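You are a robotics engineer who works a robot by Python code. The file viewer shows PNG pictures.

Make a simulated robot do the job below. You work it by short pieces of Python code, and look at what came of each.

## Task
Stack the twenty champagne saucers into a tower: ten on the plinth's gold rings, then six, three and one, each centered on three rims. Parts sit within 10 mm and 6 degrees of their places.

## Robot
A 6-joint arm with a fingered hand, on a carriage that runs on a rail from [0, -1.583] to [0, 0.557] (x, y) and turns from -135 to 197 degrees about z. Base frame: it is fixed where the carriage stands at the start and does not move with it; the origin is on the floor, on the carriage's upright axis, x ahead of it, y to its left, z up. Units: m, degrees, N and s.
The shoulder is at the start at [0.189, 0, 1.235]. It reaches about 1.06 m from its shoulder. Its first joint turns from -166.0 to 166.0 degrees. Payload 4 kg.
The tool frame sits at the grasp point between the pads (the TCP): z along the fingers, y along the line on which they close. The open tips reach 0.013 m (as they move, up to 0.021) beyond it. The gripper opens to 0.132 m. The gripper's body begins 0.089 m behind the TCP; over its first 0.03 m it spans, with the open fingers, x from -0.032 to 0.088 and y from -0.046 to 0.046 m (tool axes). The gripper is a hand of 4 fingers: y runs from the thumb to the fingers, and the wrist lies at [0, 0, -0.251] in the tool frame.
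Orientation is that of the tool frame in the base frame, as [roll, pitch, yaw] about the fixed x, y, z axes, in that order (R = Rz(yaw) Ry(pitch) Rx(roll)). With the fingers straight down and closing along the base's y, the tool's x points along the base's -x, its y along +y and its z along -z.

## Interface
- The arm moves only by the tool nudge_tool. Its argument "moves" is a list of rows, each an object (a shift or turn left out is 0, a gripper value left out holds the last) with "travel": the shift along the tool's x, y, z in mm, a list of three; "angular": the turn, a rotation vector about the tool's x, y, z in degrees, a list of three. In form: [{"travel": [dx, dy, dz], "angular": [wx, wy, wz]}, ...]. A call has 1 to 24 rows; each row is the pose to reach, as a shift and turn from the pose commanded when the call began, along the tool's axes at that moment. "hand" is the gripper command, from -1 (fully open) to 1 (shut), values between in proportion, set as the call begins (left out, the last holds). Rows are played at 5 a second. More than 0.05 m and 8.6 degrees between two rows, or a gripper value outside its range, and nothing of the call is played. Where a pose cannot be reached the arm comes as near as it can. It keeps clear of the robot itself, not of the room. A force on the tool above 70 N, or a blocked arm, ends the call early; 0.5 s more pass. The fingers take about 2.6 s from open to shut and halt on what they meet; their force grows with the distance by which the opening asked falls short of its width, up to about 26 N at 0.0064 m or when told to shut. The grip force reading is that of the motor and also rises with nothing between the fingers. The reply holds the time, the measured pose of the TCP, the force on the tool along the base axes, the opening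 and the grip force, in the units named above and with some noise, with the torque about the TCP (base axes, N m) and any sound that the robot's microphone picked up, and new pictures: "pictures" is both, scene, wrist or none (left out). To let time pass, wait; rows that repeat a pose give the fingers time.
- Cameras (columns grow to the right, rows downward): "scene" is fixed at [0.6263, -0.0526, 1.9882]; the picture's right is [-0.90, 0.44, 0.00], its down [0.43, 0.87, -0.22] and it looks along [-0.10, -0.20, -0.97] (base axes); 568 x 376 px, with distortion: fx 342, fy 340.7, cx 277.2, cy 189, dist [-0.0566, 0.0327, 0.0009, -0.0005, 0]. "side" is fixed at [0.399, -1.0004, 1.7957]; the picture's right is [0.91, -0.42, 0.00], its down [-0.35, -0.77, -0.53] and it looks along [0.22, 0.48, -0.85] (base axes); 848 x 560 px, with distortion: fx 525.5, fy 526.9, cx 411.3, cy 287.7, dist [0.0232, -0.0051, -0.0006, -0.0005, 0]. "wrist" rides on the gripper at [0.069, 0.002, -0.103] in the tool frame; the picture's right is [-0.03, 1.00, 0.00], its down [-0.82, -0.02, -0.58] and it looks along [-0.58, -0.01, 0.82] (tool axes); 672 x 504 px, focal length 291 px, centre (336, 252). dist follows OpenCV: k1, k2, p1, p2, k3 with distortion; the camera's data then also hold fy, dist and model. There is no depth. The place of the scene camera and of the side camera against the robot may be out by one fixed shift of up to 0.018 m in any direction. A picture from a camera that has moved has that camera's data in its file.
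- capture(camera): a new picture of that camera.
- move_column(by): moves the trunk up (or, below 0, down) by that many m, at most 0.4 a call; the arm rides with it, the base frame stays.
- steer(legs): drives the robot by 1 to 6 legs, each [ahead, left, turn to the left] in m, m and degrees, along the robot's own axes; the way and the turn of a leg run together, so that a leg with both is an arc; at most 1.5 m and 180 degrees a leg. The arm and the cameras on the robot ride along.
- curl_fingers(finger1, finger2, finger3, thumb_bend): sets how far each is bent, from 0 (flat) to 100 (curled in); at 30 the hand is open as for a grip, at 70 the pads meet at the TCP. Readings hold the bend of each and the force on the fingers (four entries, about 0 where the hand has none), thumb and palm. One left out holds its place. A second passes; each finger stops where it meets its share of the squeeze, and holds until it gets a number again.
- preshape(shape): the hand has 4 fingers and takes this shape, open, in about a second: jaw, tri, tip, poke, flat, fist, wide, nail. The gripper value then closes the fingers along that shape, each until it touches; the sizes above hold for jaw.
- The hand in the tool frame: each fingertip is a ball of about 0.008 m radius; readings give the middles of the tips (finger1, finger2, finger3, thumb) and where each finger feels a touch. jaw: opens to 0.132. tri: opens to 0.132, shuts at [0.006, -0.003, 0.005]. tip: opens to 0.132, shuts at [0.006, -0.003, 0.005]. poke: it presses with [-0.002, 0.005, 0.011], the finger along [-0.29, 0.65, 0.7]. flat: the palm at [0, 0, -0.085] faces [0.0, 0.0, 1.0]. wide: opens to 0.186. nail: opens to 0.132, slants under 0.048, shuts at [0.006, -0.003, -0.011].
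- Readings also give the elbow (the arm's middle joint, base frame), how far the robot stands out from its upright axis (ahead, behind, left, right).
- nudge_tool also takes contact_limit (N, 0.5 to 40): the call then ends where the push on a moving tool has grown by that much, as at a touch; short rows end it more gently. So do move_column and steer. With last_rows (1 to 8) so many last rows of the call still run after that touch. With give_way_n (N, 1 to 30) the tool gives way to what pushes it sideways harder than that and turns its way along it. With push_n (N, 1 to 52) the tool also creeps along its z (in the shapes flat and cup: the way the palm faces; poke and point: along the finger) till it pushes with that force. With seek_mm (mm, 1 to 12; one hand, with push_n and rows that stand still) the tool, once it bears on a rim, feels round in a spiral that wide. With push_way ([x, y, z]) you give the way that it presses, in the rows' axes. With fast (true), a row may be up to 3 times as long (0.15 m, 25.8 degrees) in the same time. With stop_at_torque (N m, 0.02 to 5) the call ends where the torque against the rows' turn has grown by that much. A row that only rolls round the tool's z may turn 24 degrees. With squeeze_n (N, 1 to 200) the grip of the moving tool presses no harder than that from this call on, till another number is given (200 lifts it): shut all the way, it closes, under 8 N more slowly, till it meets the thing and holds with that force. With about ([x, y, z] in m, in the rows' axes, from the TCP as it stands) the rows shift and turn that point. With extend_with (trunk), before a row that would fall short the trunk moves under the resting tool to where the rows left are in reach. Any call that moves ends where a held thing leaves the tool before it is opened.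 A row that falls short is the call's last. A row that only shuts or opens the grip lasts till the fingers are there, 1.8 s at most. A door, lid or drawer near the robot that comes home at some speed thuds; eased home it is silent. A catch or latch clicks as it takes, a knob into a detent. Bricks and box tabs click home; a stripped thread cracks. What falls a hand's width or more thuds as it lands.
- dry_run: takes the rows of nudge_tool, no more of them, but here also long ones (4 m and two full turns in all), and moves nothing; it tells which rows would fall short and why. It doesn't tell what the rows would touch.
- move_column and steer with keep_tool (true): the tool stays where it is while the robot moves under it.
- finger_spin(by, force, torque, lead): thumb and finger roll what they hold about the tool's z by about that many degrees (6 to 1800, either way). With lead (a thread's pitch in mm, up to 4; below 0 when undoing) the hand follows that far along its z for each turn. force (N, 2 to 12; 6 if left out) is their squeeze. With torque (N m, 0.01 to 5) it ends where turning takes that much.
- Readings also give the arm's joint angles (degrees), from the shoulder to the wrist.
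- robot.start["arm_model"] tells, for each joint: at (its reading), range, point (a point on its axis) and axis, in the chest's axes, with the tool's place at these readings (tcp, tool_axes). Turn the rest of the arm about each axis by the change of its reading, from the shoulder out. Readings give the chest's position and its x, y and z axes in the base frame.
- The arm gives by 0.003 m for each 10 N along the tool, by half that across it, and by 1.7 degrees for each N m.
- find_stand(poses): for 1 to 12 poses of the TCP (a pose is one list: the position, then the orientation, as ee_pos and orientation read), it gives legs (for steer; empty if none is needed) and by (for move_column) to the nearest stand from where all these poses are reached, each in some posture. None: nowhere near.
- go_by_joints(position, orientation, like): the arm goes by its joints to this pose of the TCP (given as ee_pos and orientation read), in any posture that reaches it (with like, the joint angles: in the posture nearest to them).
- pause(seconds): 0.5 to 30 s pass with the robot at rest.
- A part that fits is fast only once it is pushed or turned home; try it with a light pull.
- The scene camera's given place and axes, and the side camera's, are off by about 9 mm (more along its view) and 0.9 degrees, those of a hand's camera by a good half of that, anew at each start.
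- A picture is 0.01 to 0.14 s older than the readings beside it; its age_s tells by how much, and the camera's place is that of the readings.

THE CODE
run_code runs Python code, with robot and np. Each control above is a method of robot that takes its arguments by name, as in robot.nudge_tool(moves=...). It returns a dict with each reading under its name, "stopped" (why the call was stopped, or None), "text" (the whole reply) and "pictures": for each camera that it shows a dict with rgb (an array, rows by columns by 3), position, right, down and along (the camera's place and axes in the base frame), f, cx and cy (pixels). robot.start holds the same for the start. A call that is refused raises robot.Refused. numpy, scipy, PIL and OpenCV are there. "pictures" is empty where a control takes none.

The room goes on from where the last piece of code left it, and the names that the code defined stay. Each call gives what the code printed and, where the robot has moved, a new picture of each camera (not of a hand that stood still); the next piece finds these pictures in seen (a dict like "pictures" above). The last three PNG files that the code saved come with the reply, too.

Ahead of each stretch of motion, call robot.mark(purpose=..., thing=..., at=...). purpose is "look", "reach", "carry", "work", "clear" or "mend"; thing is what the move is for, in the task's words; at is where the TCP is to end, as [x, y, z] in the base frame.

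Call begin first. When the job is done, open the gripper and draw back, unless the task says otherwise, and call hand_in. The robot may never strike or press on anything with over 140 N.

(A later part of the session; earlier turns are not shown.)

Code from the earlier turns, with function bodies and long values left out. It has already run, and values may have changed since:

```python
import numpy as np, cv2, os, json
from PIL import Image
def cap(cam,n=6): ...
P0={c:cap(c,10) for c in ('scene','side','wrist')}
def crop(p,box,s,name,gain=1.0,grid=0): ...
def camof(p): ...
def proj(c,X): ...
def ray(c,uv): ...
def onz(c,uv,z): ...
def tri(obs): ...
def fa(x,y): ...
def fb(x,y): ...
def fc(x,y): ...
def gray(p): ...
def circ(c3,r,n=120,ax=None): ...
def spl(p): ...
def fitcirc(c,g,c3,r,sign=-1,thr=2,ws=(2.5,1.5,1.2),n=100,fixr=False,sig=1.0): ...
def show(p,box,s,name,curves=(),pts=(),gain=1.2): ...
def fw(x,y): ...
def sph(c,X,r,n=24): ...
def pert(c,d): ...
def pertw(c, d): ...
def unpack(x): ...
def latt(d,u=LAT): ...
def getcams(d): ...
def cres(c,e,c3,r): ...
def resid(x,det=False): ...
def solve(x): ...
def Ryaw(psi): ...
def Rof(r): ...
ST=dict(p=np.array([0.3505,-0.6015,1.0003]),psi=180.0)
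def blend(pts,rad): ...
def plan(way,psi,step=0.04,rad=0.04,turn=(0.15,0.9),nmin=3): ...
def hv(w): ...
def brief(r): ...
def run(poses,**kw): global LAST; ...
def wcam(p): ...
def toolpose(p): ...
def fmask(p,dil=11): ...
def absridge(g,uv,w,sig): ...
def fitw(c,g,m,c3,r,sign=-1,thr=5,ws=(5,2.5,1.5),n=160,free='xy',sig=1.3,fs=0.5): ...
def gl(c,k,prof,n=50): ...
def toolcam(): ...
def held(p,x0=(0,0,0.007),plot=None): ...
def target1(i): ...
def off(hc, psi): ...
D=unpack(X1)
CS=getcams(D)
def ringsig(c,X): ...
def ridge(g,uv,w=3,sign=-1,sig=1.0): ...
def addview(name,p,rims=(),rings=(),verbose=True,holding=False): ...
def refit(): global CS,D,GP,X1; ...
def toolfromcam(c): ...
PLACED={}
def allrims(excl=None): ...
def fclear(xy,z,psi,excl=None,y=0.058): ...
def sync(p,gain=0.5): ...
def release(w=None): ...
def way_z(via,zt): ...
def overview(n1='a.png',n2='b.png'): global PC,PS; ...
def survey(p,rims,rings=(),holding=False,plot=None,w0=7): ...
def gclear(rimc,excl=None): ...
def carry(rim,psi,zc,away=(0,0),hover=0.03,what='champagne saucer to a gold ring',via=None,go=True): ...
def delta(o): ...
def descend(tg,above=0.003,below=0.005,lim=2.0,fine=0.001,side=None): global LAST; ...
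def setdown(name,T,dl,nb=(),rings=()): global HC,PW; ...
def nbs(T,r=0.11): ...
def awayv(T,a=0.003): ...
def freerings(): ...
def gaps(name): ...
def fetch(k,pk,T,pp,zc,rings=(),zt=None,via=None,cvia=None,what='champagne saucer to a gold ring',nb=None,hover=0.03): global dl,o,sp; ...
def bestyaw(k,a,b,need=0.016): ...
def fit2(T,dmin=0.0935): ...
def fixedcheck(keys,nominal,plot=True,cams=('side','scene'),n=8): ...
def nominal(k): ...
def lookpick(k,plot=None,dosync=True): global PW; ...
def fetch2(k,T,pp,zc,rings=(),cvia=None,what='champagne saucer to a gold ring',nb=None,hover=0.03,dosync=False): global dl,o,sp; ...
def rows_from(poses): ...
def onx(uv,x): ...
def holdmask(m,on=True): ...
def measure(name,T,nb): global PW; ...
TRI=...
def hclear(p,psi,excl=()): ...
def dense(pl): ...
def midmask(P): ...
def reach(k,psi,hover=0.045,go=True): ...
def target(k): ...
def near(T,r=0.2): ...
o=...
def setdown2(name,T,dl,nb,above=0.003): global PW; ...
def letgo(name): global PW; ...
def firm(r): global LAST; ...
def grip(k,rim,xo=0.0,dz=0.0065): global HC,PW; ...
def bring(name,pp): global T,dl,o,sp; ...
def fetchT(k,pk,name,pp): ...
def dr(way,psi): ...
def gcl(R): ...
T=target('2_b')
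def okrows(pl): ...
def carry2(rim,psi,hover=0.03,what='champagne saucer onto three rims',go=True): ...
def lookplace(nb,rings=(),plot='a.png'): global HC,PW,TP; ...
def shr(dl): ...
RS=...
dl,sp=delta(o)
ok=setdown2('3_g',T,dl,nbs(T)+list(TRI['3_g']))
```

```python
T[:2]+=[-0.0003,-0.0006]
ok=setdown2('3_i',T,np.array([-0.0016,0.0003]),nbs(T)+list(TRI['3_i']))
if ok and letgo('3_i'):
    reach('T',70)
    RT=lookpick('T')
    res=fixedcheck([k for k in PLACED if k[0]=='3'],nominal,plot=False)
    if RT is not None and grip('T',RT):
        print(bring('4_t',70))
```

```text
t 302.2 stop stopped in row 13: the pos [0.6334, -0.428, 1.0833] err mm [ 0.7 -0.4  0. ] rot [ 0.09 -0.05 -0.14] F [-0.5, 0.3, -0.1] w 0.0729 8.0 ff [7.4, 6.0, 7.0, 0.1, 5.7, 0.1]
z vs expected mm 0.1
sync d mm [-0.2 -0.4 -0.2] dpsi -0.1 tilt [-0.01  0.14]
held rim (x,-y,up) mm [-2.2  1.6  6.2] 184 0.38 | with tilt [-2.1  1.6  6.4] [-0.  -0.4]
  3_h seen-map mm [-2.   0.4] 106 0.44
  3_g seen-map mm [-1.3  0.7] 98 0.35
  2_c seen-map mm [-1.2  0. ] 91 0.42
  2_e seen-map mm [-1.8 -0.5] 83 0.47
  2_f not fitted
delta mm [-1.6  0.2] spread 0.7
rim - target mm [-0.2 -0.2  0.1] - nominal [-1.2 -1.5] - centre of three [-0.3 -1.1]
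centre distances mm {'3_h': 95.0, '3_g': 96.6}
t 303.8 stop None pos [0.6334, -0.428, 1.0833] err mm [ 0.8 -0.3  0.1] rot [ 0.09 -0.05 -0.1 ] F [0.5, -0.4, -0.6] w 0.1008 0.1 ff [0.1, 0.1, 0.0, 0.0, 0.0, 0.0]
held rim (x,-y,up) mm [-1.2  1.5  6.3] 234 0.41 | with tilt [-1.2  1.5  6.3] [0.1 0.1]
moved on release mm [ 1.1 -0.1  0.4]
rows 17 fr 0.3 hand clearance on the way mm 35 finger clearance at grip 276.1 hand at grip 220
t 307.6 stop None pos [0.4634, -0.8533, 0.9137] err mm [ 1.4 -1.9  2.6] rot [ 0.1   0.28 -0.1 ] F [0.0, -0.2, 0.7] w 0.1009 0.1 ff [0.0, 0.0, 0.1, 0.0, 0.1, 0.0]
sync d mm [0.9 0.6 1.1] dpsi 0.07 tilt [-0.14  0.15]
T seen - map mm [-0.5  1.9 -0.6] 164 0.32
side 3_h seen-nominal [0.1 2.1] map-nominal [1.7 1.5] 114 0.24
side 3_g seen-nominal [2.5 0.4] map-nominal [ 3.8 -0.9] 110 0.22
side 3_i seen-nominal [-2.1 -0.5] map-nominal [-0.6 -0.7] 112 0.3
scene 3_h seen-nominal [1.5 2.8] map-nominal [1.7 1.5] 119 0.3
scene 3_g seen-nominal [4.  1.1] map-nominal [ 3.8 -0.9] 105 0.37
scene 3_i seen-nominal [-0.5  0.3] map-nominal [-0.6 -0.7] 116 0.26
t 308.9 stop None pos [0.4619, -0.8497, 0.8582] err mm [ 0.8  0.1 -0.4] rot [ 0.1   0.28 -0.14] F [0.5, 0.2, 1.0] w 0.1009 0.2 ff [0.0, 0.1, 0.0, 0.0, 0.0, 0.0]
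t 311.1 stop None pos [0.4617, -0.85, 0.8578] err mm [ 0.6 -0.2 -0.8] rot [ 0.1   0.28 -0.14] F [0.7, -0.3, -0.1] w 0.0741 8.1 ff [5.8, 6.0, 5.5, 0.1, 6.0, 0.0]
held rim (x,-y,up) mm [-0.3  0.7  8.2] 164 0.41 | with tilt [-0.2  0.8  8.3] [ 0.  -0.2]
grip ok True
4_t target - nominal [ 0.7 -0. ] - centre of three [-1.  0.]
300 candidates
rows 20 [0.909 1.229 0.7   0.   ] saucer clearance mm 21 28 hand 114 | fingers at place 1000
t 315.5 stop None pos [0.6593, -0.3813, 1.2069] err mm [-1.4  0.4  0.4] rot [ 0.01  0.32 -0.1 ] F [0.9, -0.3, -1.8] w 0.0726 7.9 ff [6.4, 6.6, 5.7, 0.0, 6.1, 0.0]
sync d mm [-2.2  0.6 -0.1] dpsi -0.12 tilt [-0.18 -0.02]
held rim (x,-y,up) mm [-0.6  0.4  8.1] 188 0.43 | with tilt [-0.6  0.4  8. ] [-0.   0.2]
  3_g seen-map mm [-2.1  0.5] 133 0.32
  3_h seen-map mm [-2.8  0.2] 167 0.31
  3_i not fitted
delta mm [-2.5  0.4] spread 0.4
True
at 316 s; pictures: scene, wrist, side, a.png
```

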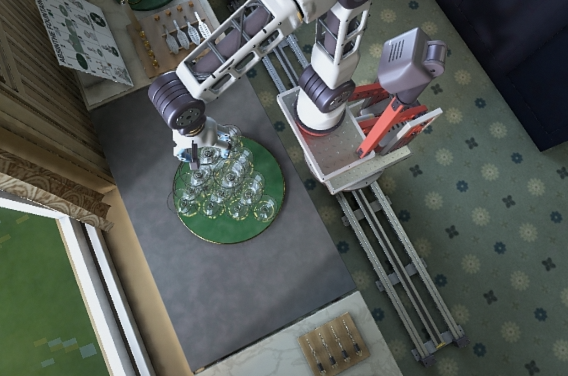

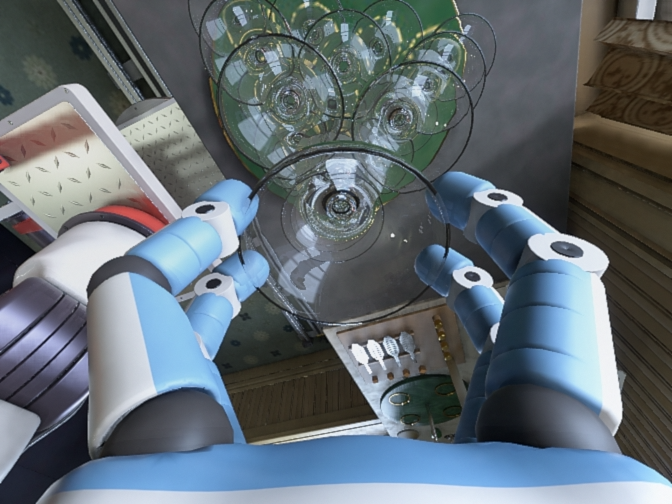

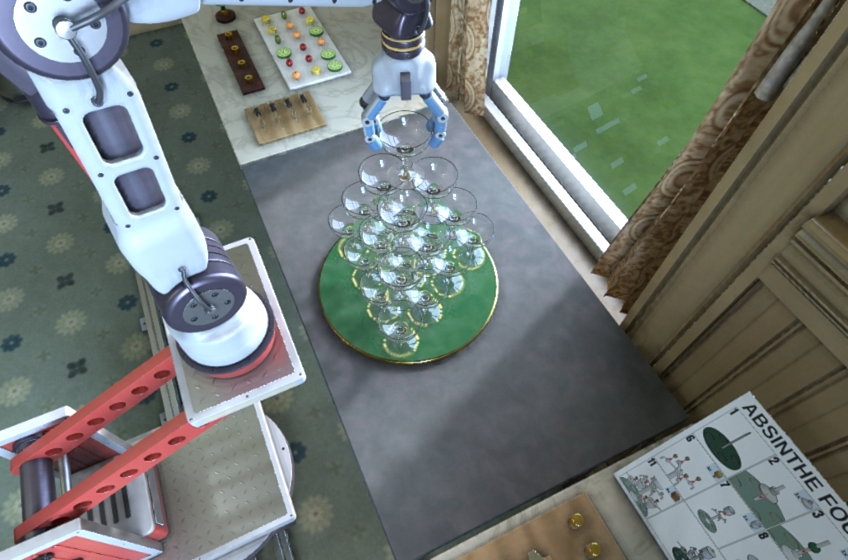

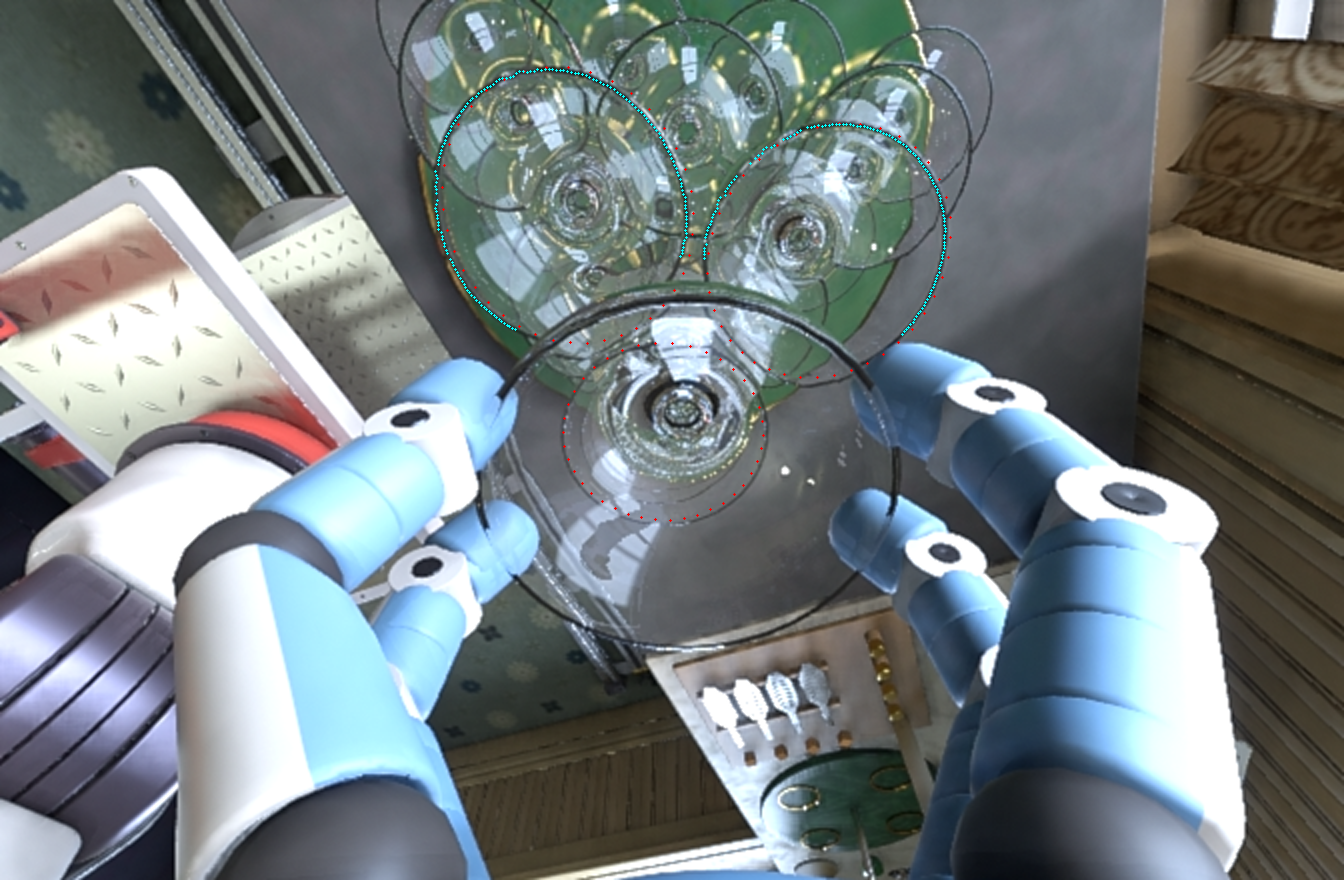

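```python
ok=setdown2('4_t',T,np.array([-0.0018,0.0003]),list(TRI['4_t']))
if ok and letgo('4_t'):
    p0=ST['p'].copy(); end=np.array([0.56,-0.13,1.25])
    pl=plan([p0+[0,0,0.068],end],ST['psi'],step=0.04,rad=0.028)
    P=dense(pl); print(min(hclear(q[:3],q[3]) for q in P[midmask(P)]),okrows(pl))
    if okrows(pl):
        robot.mark(purpose='clear',thing='tower of champagne saucers',at=end.tolist())
        r=run(pl,hand=-1); print(r['text'])
        res=fixedcheck(list(PLACED),nominal,n=10)
```

```text
t 317.9 stop stopped in row 9: the  pos [0.6591, -0.3827, 1.1881] err mm [ 0.4 -1.8  0. ] rot [ 0.07  0.19 -0.06] F [-0.1, 0.7, -0.1] w 0.0726 8.0 ff [6.4, 6.8, 6.0, 0.1, 6.4, 0.1]
z vs expected mm 1.5
sync d mm [-0.   0.1 -1.9] dpsi -0.01 tilt [-0.16 -0.  ]
held rim (x,-y,up) mm [-0.6  0.4  8.4] 190 0.49 | with tilt [-0.6  0.5  8.2] [-0.2  0.3]
  3_g seen-map mm [-2.4  0.5] 116 0.32
  3_h seen-map mm [-2.5 -0.1] 154 0.45
  3_i not fitted
delta mm [-2.5  0.2] spread 0.4
rim - target mm [ 0.6  0.3 -0.2] - nominal [1.2 0.3] - centre of three [-0.4  0.3]
centre distances mm {}
t 319.4 stop None pos [0.6585, -0.3826, 1.1876] err mm [-0.2 -1.7  0.3] rot [ 0.1   0.28 -0.06] F [-0.4, -0.5, -1.2] w 0.0985 0.2 ff [0.0, 0.0, 0.0, 0.0, 0.1, 0.1]
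held rim (x,-y,up) mm [-0.   0.3  8.3] 215 0.45 | with tilt [-0.   0.3  8.3] [-0.   0.2]
moved on release mm [ 0.6 -0.1  0.2]
0.03688754808309504 True
t 322.3 stop None pos [0.5609, -0.1295, 1.2509] err mm [0.9 0.5 0.9] rot [-0.03  0.22 -0.06] F [-0.3, 0.3, 0.4] w 0.1314 0.0 ff [0.0, 0.0, 0.1, 0.1, 0.1, 0.0]
time_s: 322.3
ee_pos: [0.5609, -0.1295, 1.2509]
orientation: [-179.8, 0.1, 69.9]
wrist_force: [-0.3, 0.3, 0.4]
moment: [-0.01, 0.03, 0.02]
grip_width: 0.1314
grip_force: 0.0
shape: jaw
bend: [30.0, 30.0, 30.0, 30.0]
finger forces: [0.0, 0.0, 0.1, 0.1, 0.1, 0.0]
fingertips: [[0.0179, 0.074, 0.0064], [-0.0175, 0.0741, 0.0052], [-0.0181, -0.0733, 0.0048], [0.0177, -0.0738, 0.0045]]
joint angles: [-47.2, 2.0, 0.0, 99.5, 0.2, 78.6, 67.4]
elbow: [0.3084, -0.4076, 1.5381]
joints allow a turn about the tool's z of: [100.0, -240.0]
trunk travel left (down, up): [-0.431, 0.197]
robot x, y, heading: [-0.001, -0.4498, 0.3]
stands out: [0.65, 0.3, 1.236, 1.365]
chest position: [0.2702, -0.4473, 1.1162]
chest axes: [[1.0, 0.0027, 0.0], [-0.0027, 1.0, 0.0], [0.0, 0.0, 1.0]]
side 1_3 seen-nominal [2.2 0.5] map-nominal [ 3.8 -0.5] 83 0.39
side 1_2 seen-nominal [ 0.9 -1.5] map-nominal [ 2.6 -0. ] 45 0.43
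side 1_6 seen-nominal [ 4.1 -1.9] map-nominal [ 2.2 -0.6] 61 0.43
side 1_5 seen-nominal [-1.8 -0.9] map-nominal [-0.2 -0.5] 39 0.45
side 1_8 seen-nominal [-2.1 -3.3] map-nominal [-1.3 -3.3] 74 0.42
side 1_7 seen-nominal [-4.6 -2.7] map-nominal [-2.6 -3.3] 65 0.38
side 1_9 seen-nominal [-2.8 -3.6] map-nominal [-1.8 -4.5] 82 0.37
side 1_1 seen-nominal [-3.7  6.4] map-nominal [-0.5  5.3] 52 0.45
side 1_4 seen-nominal [-2.5  3.7] map-nominal [-2.3  2.4] 86 0.45
side 1_0 seen-nominal [-3.7  5.1] map-nominal [-2.8  4.6] 81 0.27
side 2_d seen-nominal [-2.4  2.4] map-nominal [-1.   2.3] 79 0.38
side 2_b seen-nominal [-2.2  1.6] map-nominal [-0.6  2.7] 49 0.45
side 2_e seen-nominal [-1.8  0.3] map-nominal [-0.5  0.6] 80 0.41
side 2_c seen-nominal [-2.   2.3] map-nominal [-0.6  0.5] 77 0.39
side 2_a seen-nominal [0.4 0.6] map-nominal [ 1.6 -0.1] 94 0.4
side 2_f seen-nominal [-2.7 -3. ] map-nominal [-1.5 -2.4] 101 0.4
side 3_h seen-nominal [-0.1  1.8] map-nominal [1.7 1.5] 88 0.33
side 3_g seen-nominal [2.3 0.3] map-nominal [ 3.8 -0.9] 82 0.26
side 3_i seen-nominal [-2.  -0.4] map-nominal [-0.6 -0.7] 104 0.33
side 4_t seen-nominal [-0.6  1.1] map-nominal [1.5 0.8] 113 0.28
scene 1_3 seen-nominal [ 2.8 -0.3] map-nominal [ 3.8 -0.5] 93 0.33
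scene 1_2 seen-nominal [2.1 0.3] map-nominal [ 2.6 -0. ] 82 0.41
scene 1_6 seen-nominal [ 2.1 -1. ] map-nominal [ 2.2 -0.6] 59 0.45
scene 1_5 seen-nominal [-0.7 -1.3] map-nominal [-0.2 -0.5] 63 0.49
scene 1_8 seen-nominal [-0.7 -1. ] map-nominal [-1.3 -3.3] 63 0.44
scene 1_7 seen-nominal [-4.4 -4.1] map-nominal [-2.6 -3.3] 71 0.45
scene 1_9 seen-nominal [-1.8 -3.3] map-nominal [-1.8 -4.5] 76 0.35
scene 1_1 seen-nominal [-1.4  5. ] map-nominal [-0.5  5.3] 76 0.39
scene 1_4 seen-nominal [-3.2  1.5] map-nominal [-2.3  2.4] 69 0.37
scene 1_0 seen-nominal [-1.7  3.8] map-nominal [-2.8  4.6] 43 0.42
scene 2_d seen-nominal [-1.3  2.7] map-nominal [-1.   2.3] 80 0.37
scene 2_b seen-nominal [-1.2  3.3] map-nominal [-0.6  2.7] 84 0.37
scene 2_e seen-nominal [-0.8  0.4] map-nominal [-0.5  0.6] 71 0.31
scene 2_c seen-nominal [-0.2  2.6] map-nominal [-0.6  0.5] 57 0.41
scene 2_a seen-nominal [2.6 0.8] map-nominal [ 1.6 -0.1] 91 0.41
scene 2_f seen-nominal [-1.7 -1.6] map-nominal [-1.5 -2.4] 84 0.39
scene 3_h seen-nominal [1.5 2.5] map-nominal [1.7 1.5] 114 0.33
scene 3_g seen-nominal [4.4 1.5] map-nominal [ 3.8 -0.9] 95 0.39
scene 3_i seen-nominal [-0.6  0.6] map-nominal [-0.6 -0.7] 94 0.4
scene 4_t seen-nominal [1.1 1.5] map-nominal [1.5 0.8] 118 0.27
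at 322 s; pictures: scene, wrist, side, side_c.png, scene_c.png
```

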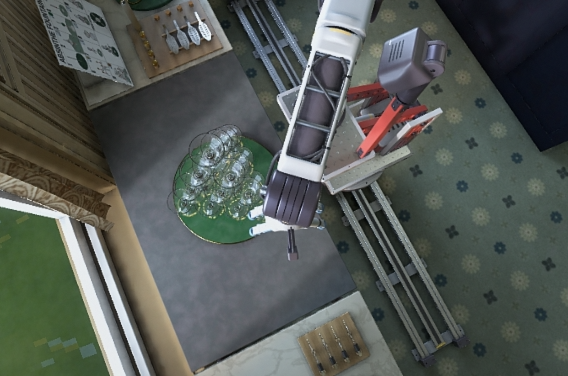

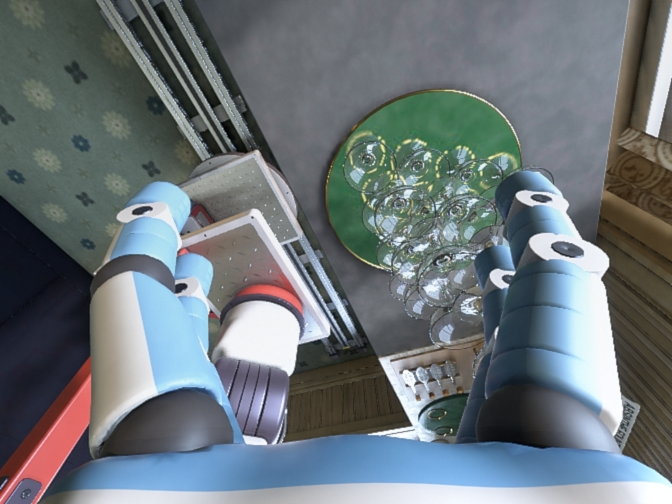

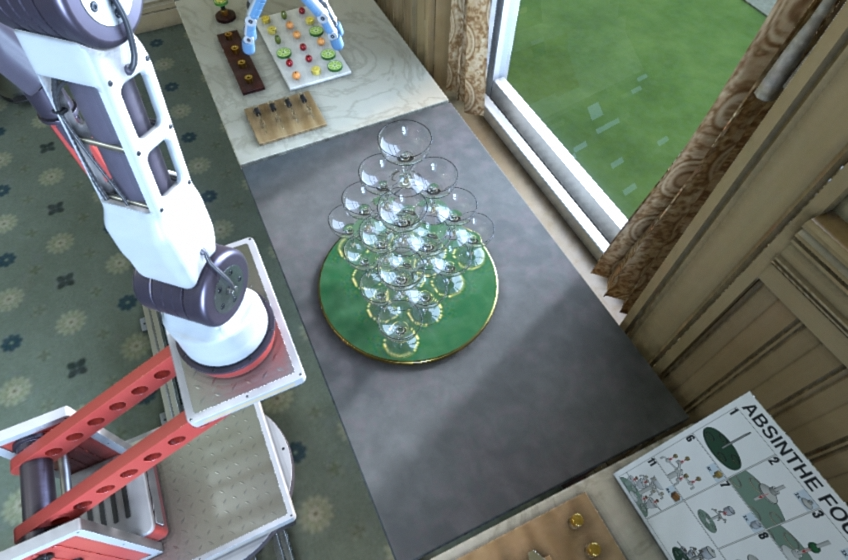

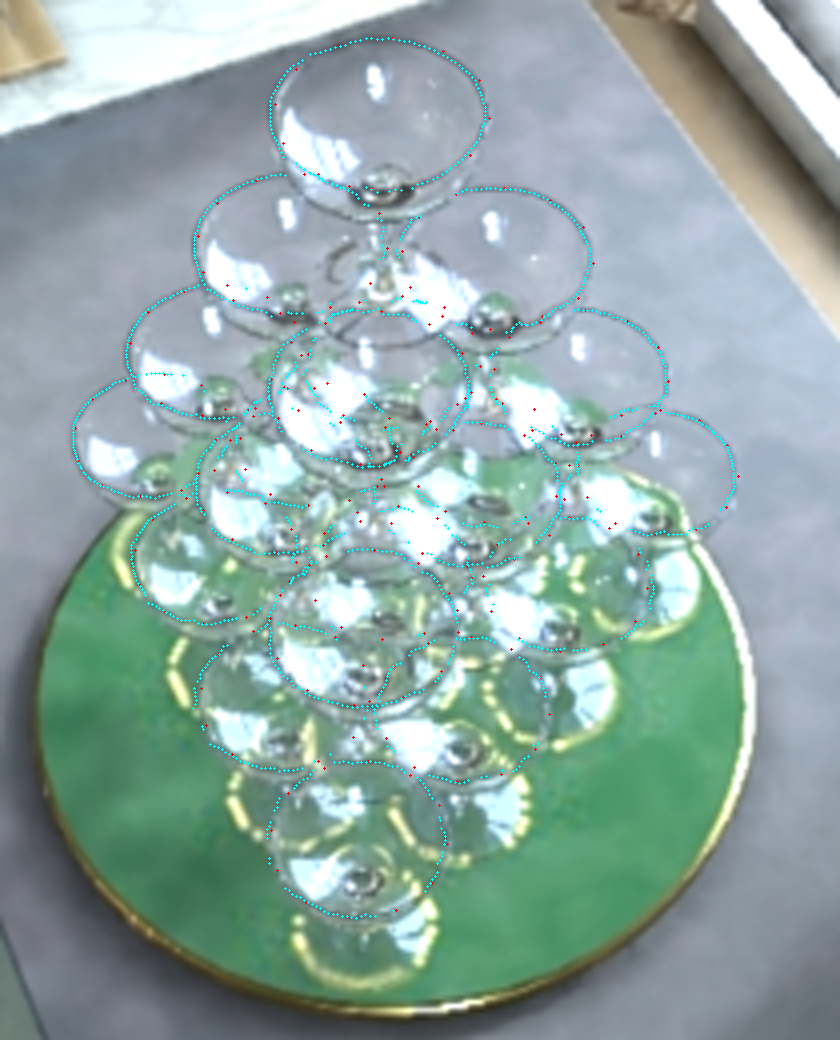

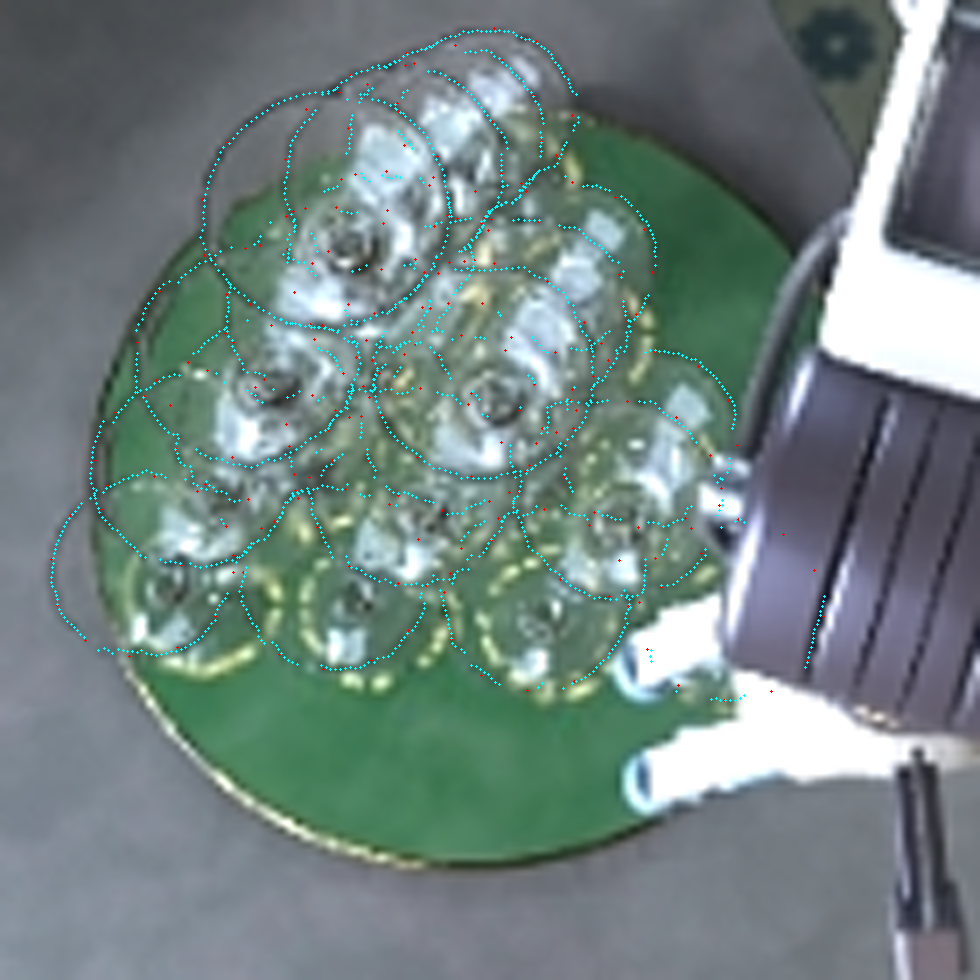

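```python
A0=cap('side',8); r=robot.pause(seconds=4); A1=cap('side',8)
print(r['text'].splitlines()[-1])
for k in ('4_t','3_g','3_h','3_i','2_a','2_d','2_f','1_0','1_3','1_9'):
    f=[fitw(CS['side'],spl(p),np.zeros((560,848),bool),PLACED[k],D['rr'],ws=(2,1.3,1.0),n=120,sig=1.0,thr=3,fs=0.3) for p in (A0,A1)]
    print(k,'drift mm',((f[1]['c']-f[0]['c'])[:2]*1000).round(1))
crop(A1,(300,100,520,375),4,'a.png',1.1)
d=np.abs(gray(A1)-gray(P0['side'])); Image.fromarray(np.clip(d*4,0,255).astype(np.uint8)).save('b.png')
```

```text
chest axes: [[1.0, 0.0027, 0.0], [-0.0027, 1.0, 0.0], [0.0, 0.0, 1.0]]
4_t drift mm [0. 0.]
3_g drift mm [-0. -0.]
3_h drift mm [ 0. -0.]
3_i drift mm [ 0. -0.]
2_a drift mm [0. 0.]
2_d drift mm [ 0. -0.]
2_f drift mm [-0.  0.]
1_0 drift mm [ 0.  -0.1]
1_3 drift mm [-0. -0.]
1_9 drift mm [0. 0.]
at 326 s; pictures: scene, wrist, side, a.png, b.png
```

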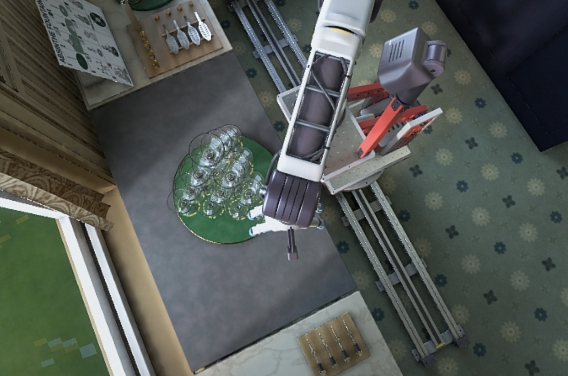

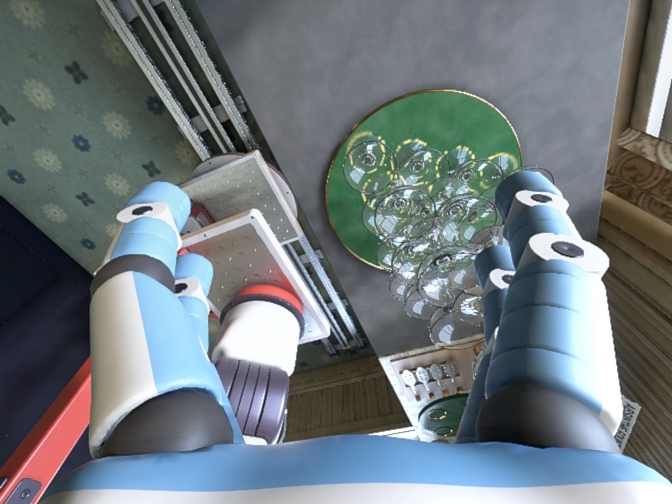

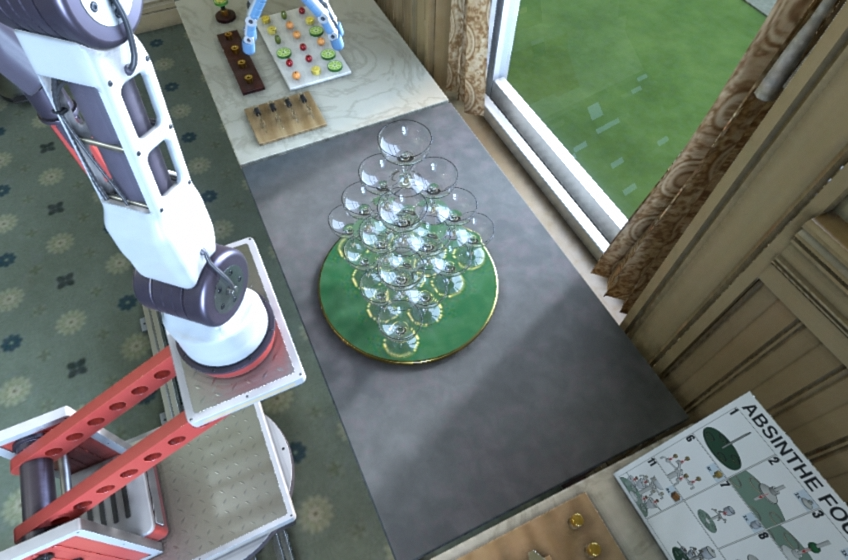

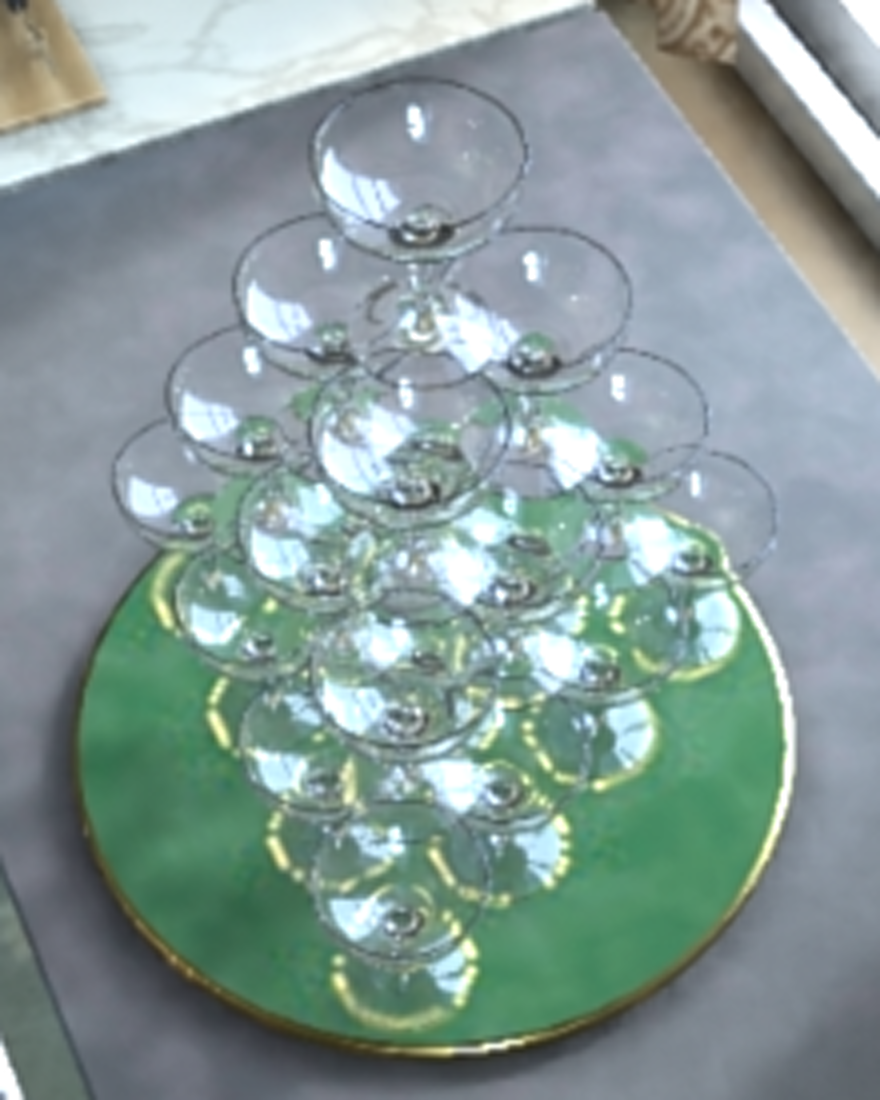

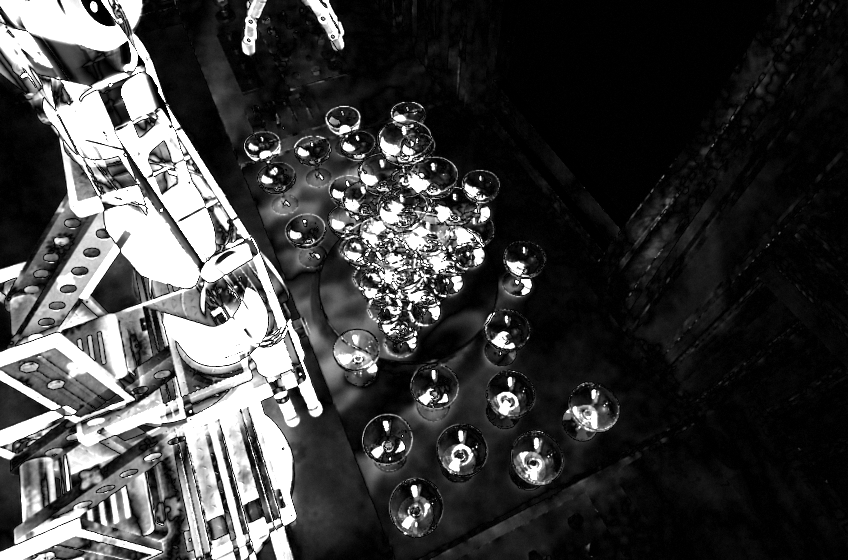

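Request:
hand_in()

```text
Handed in.
```

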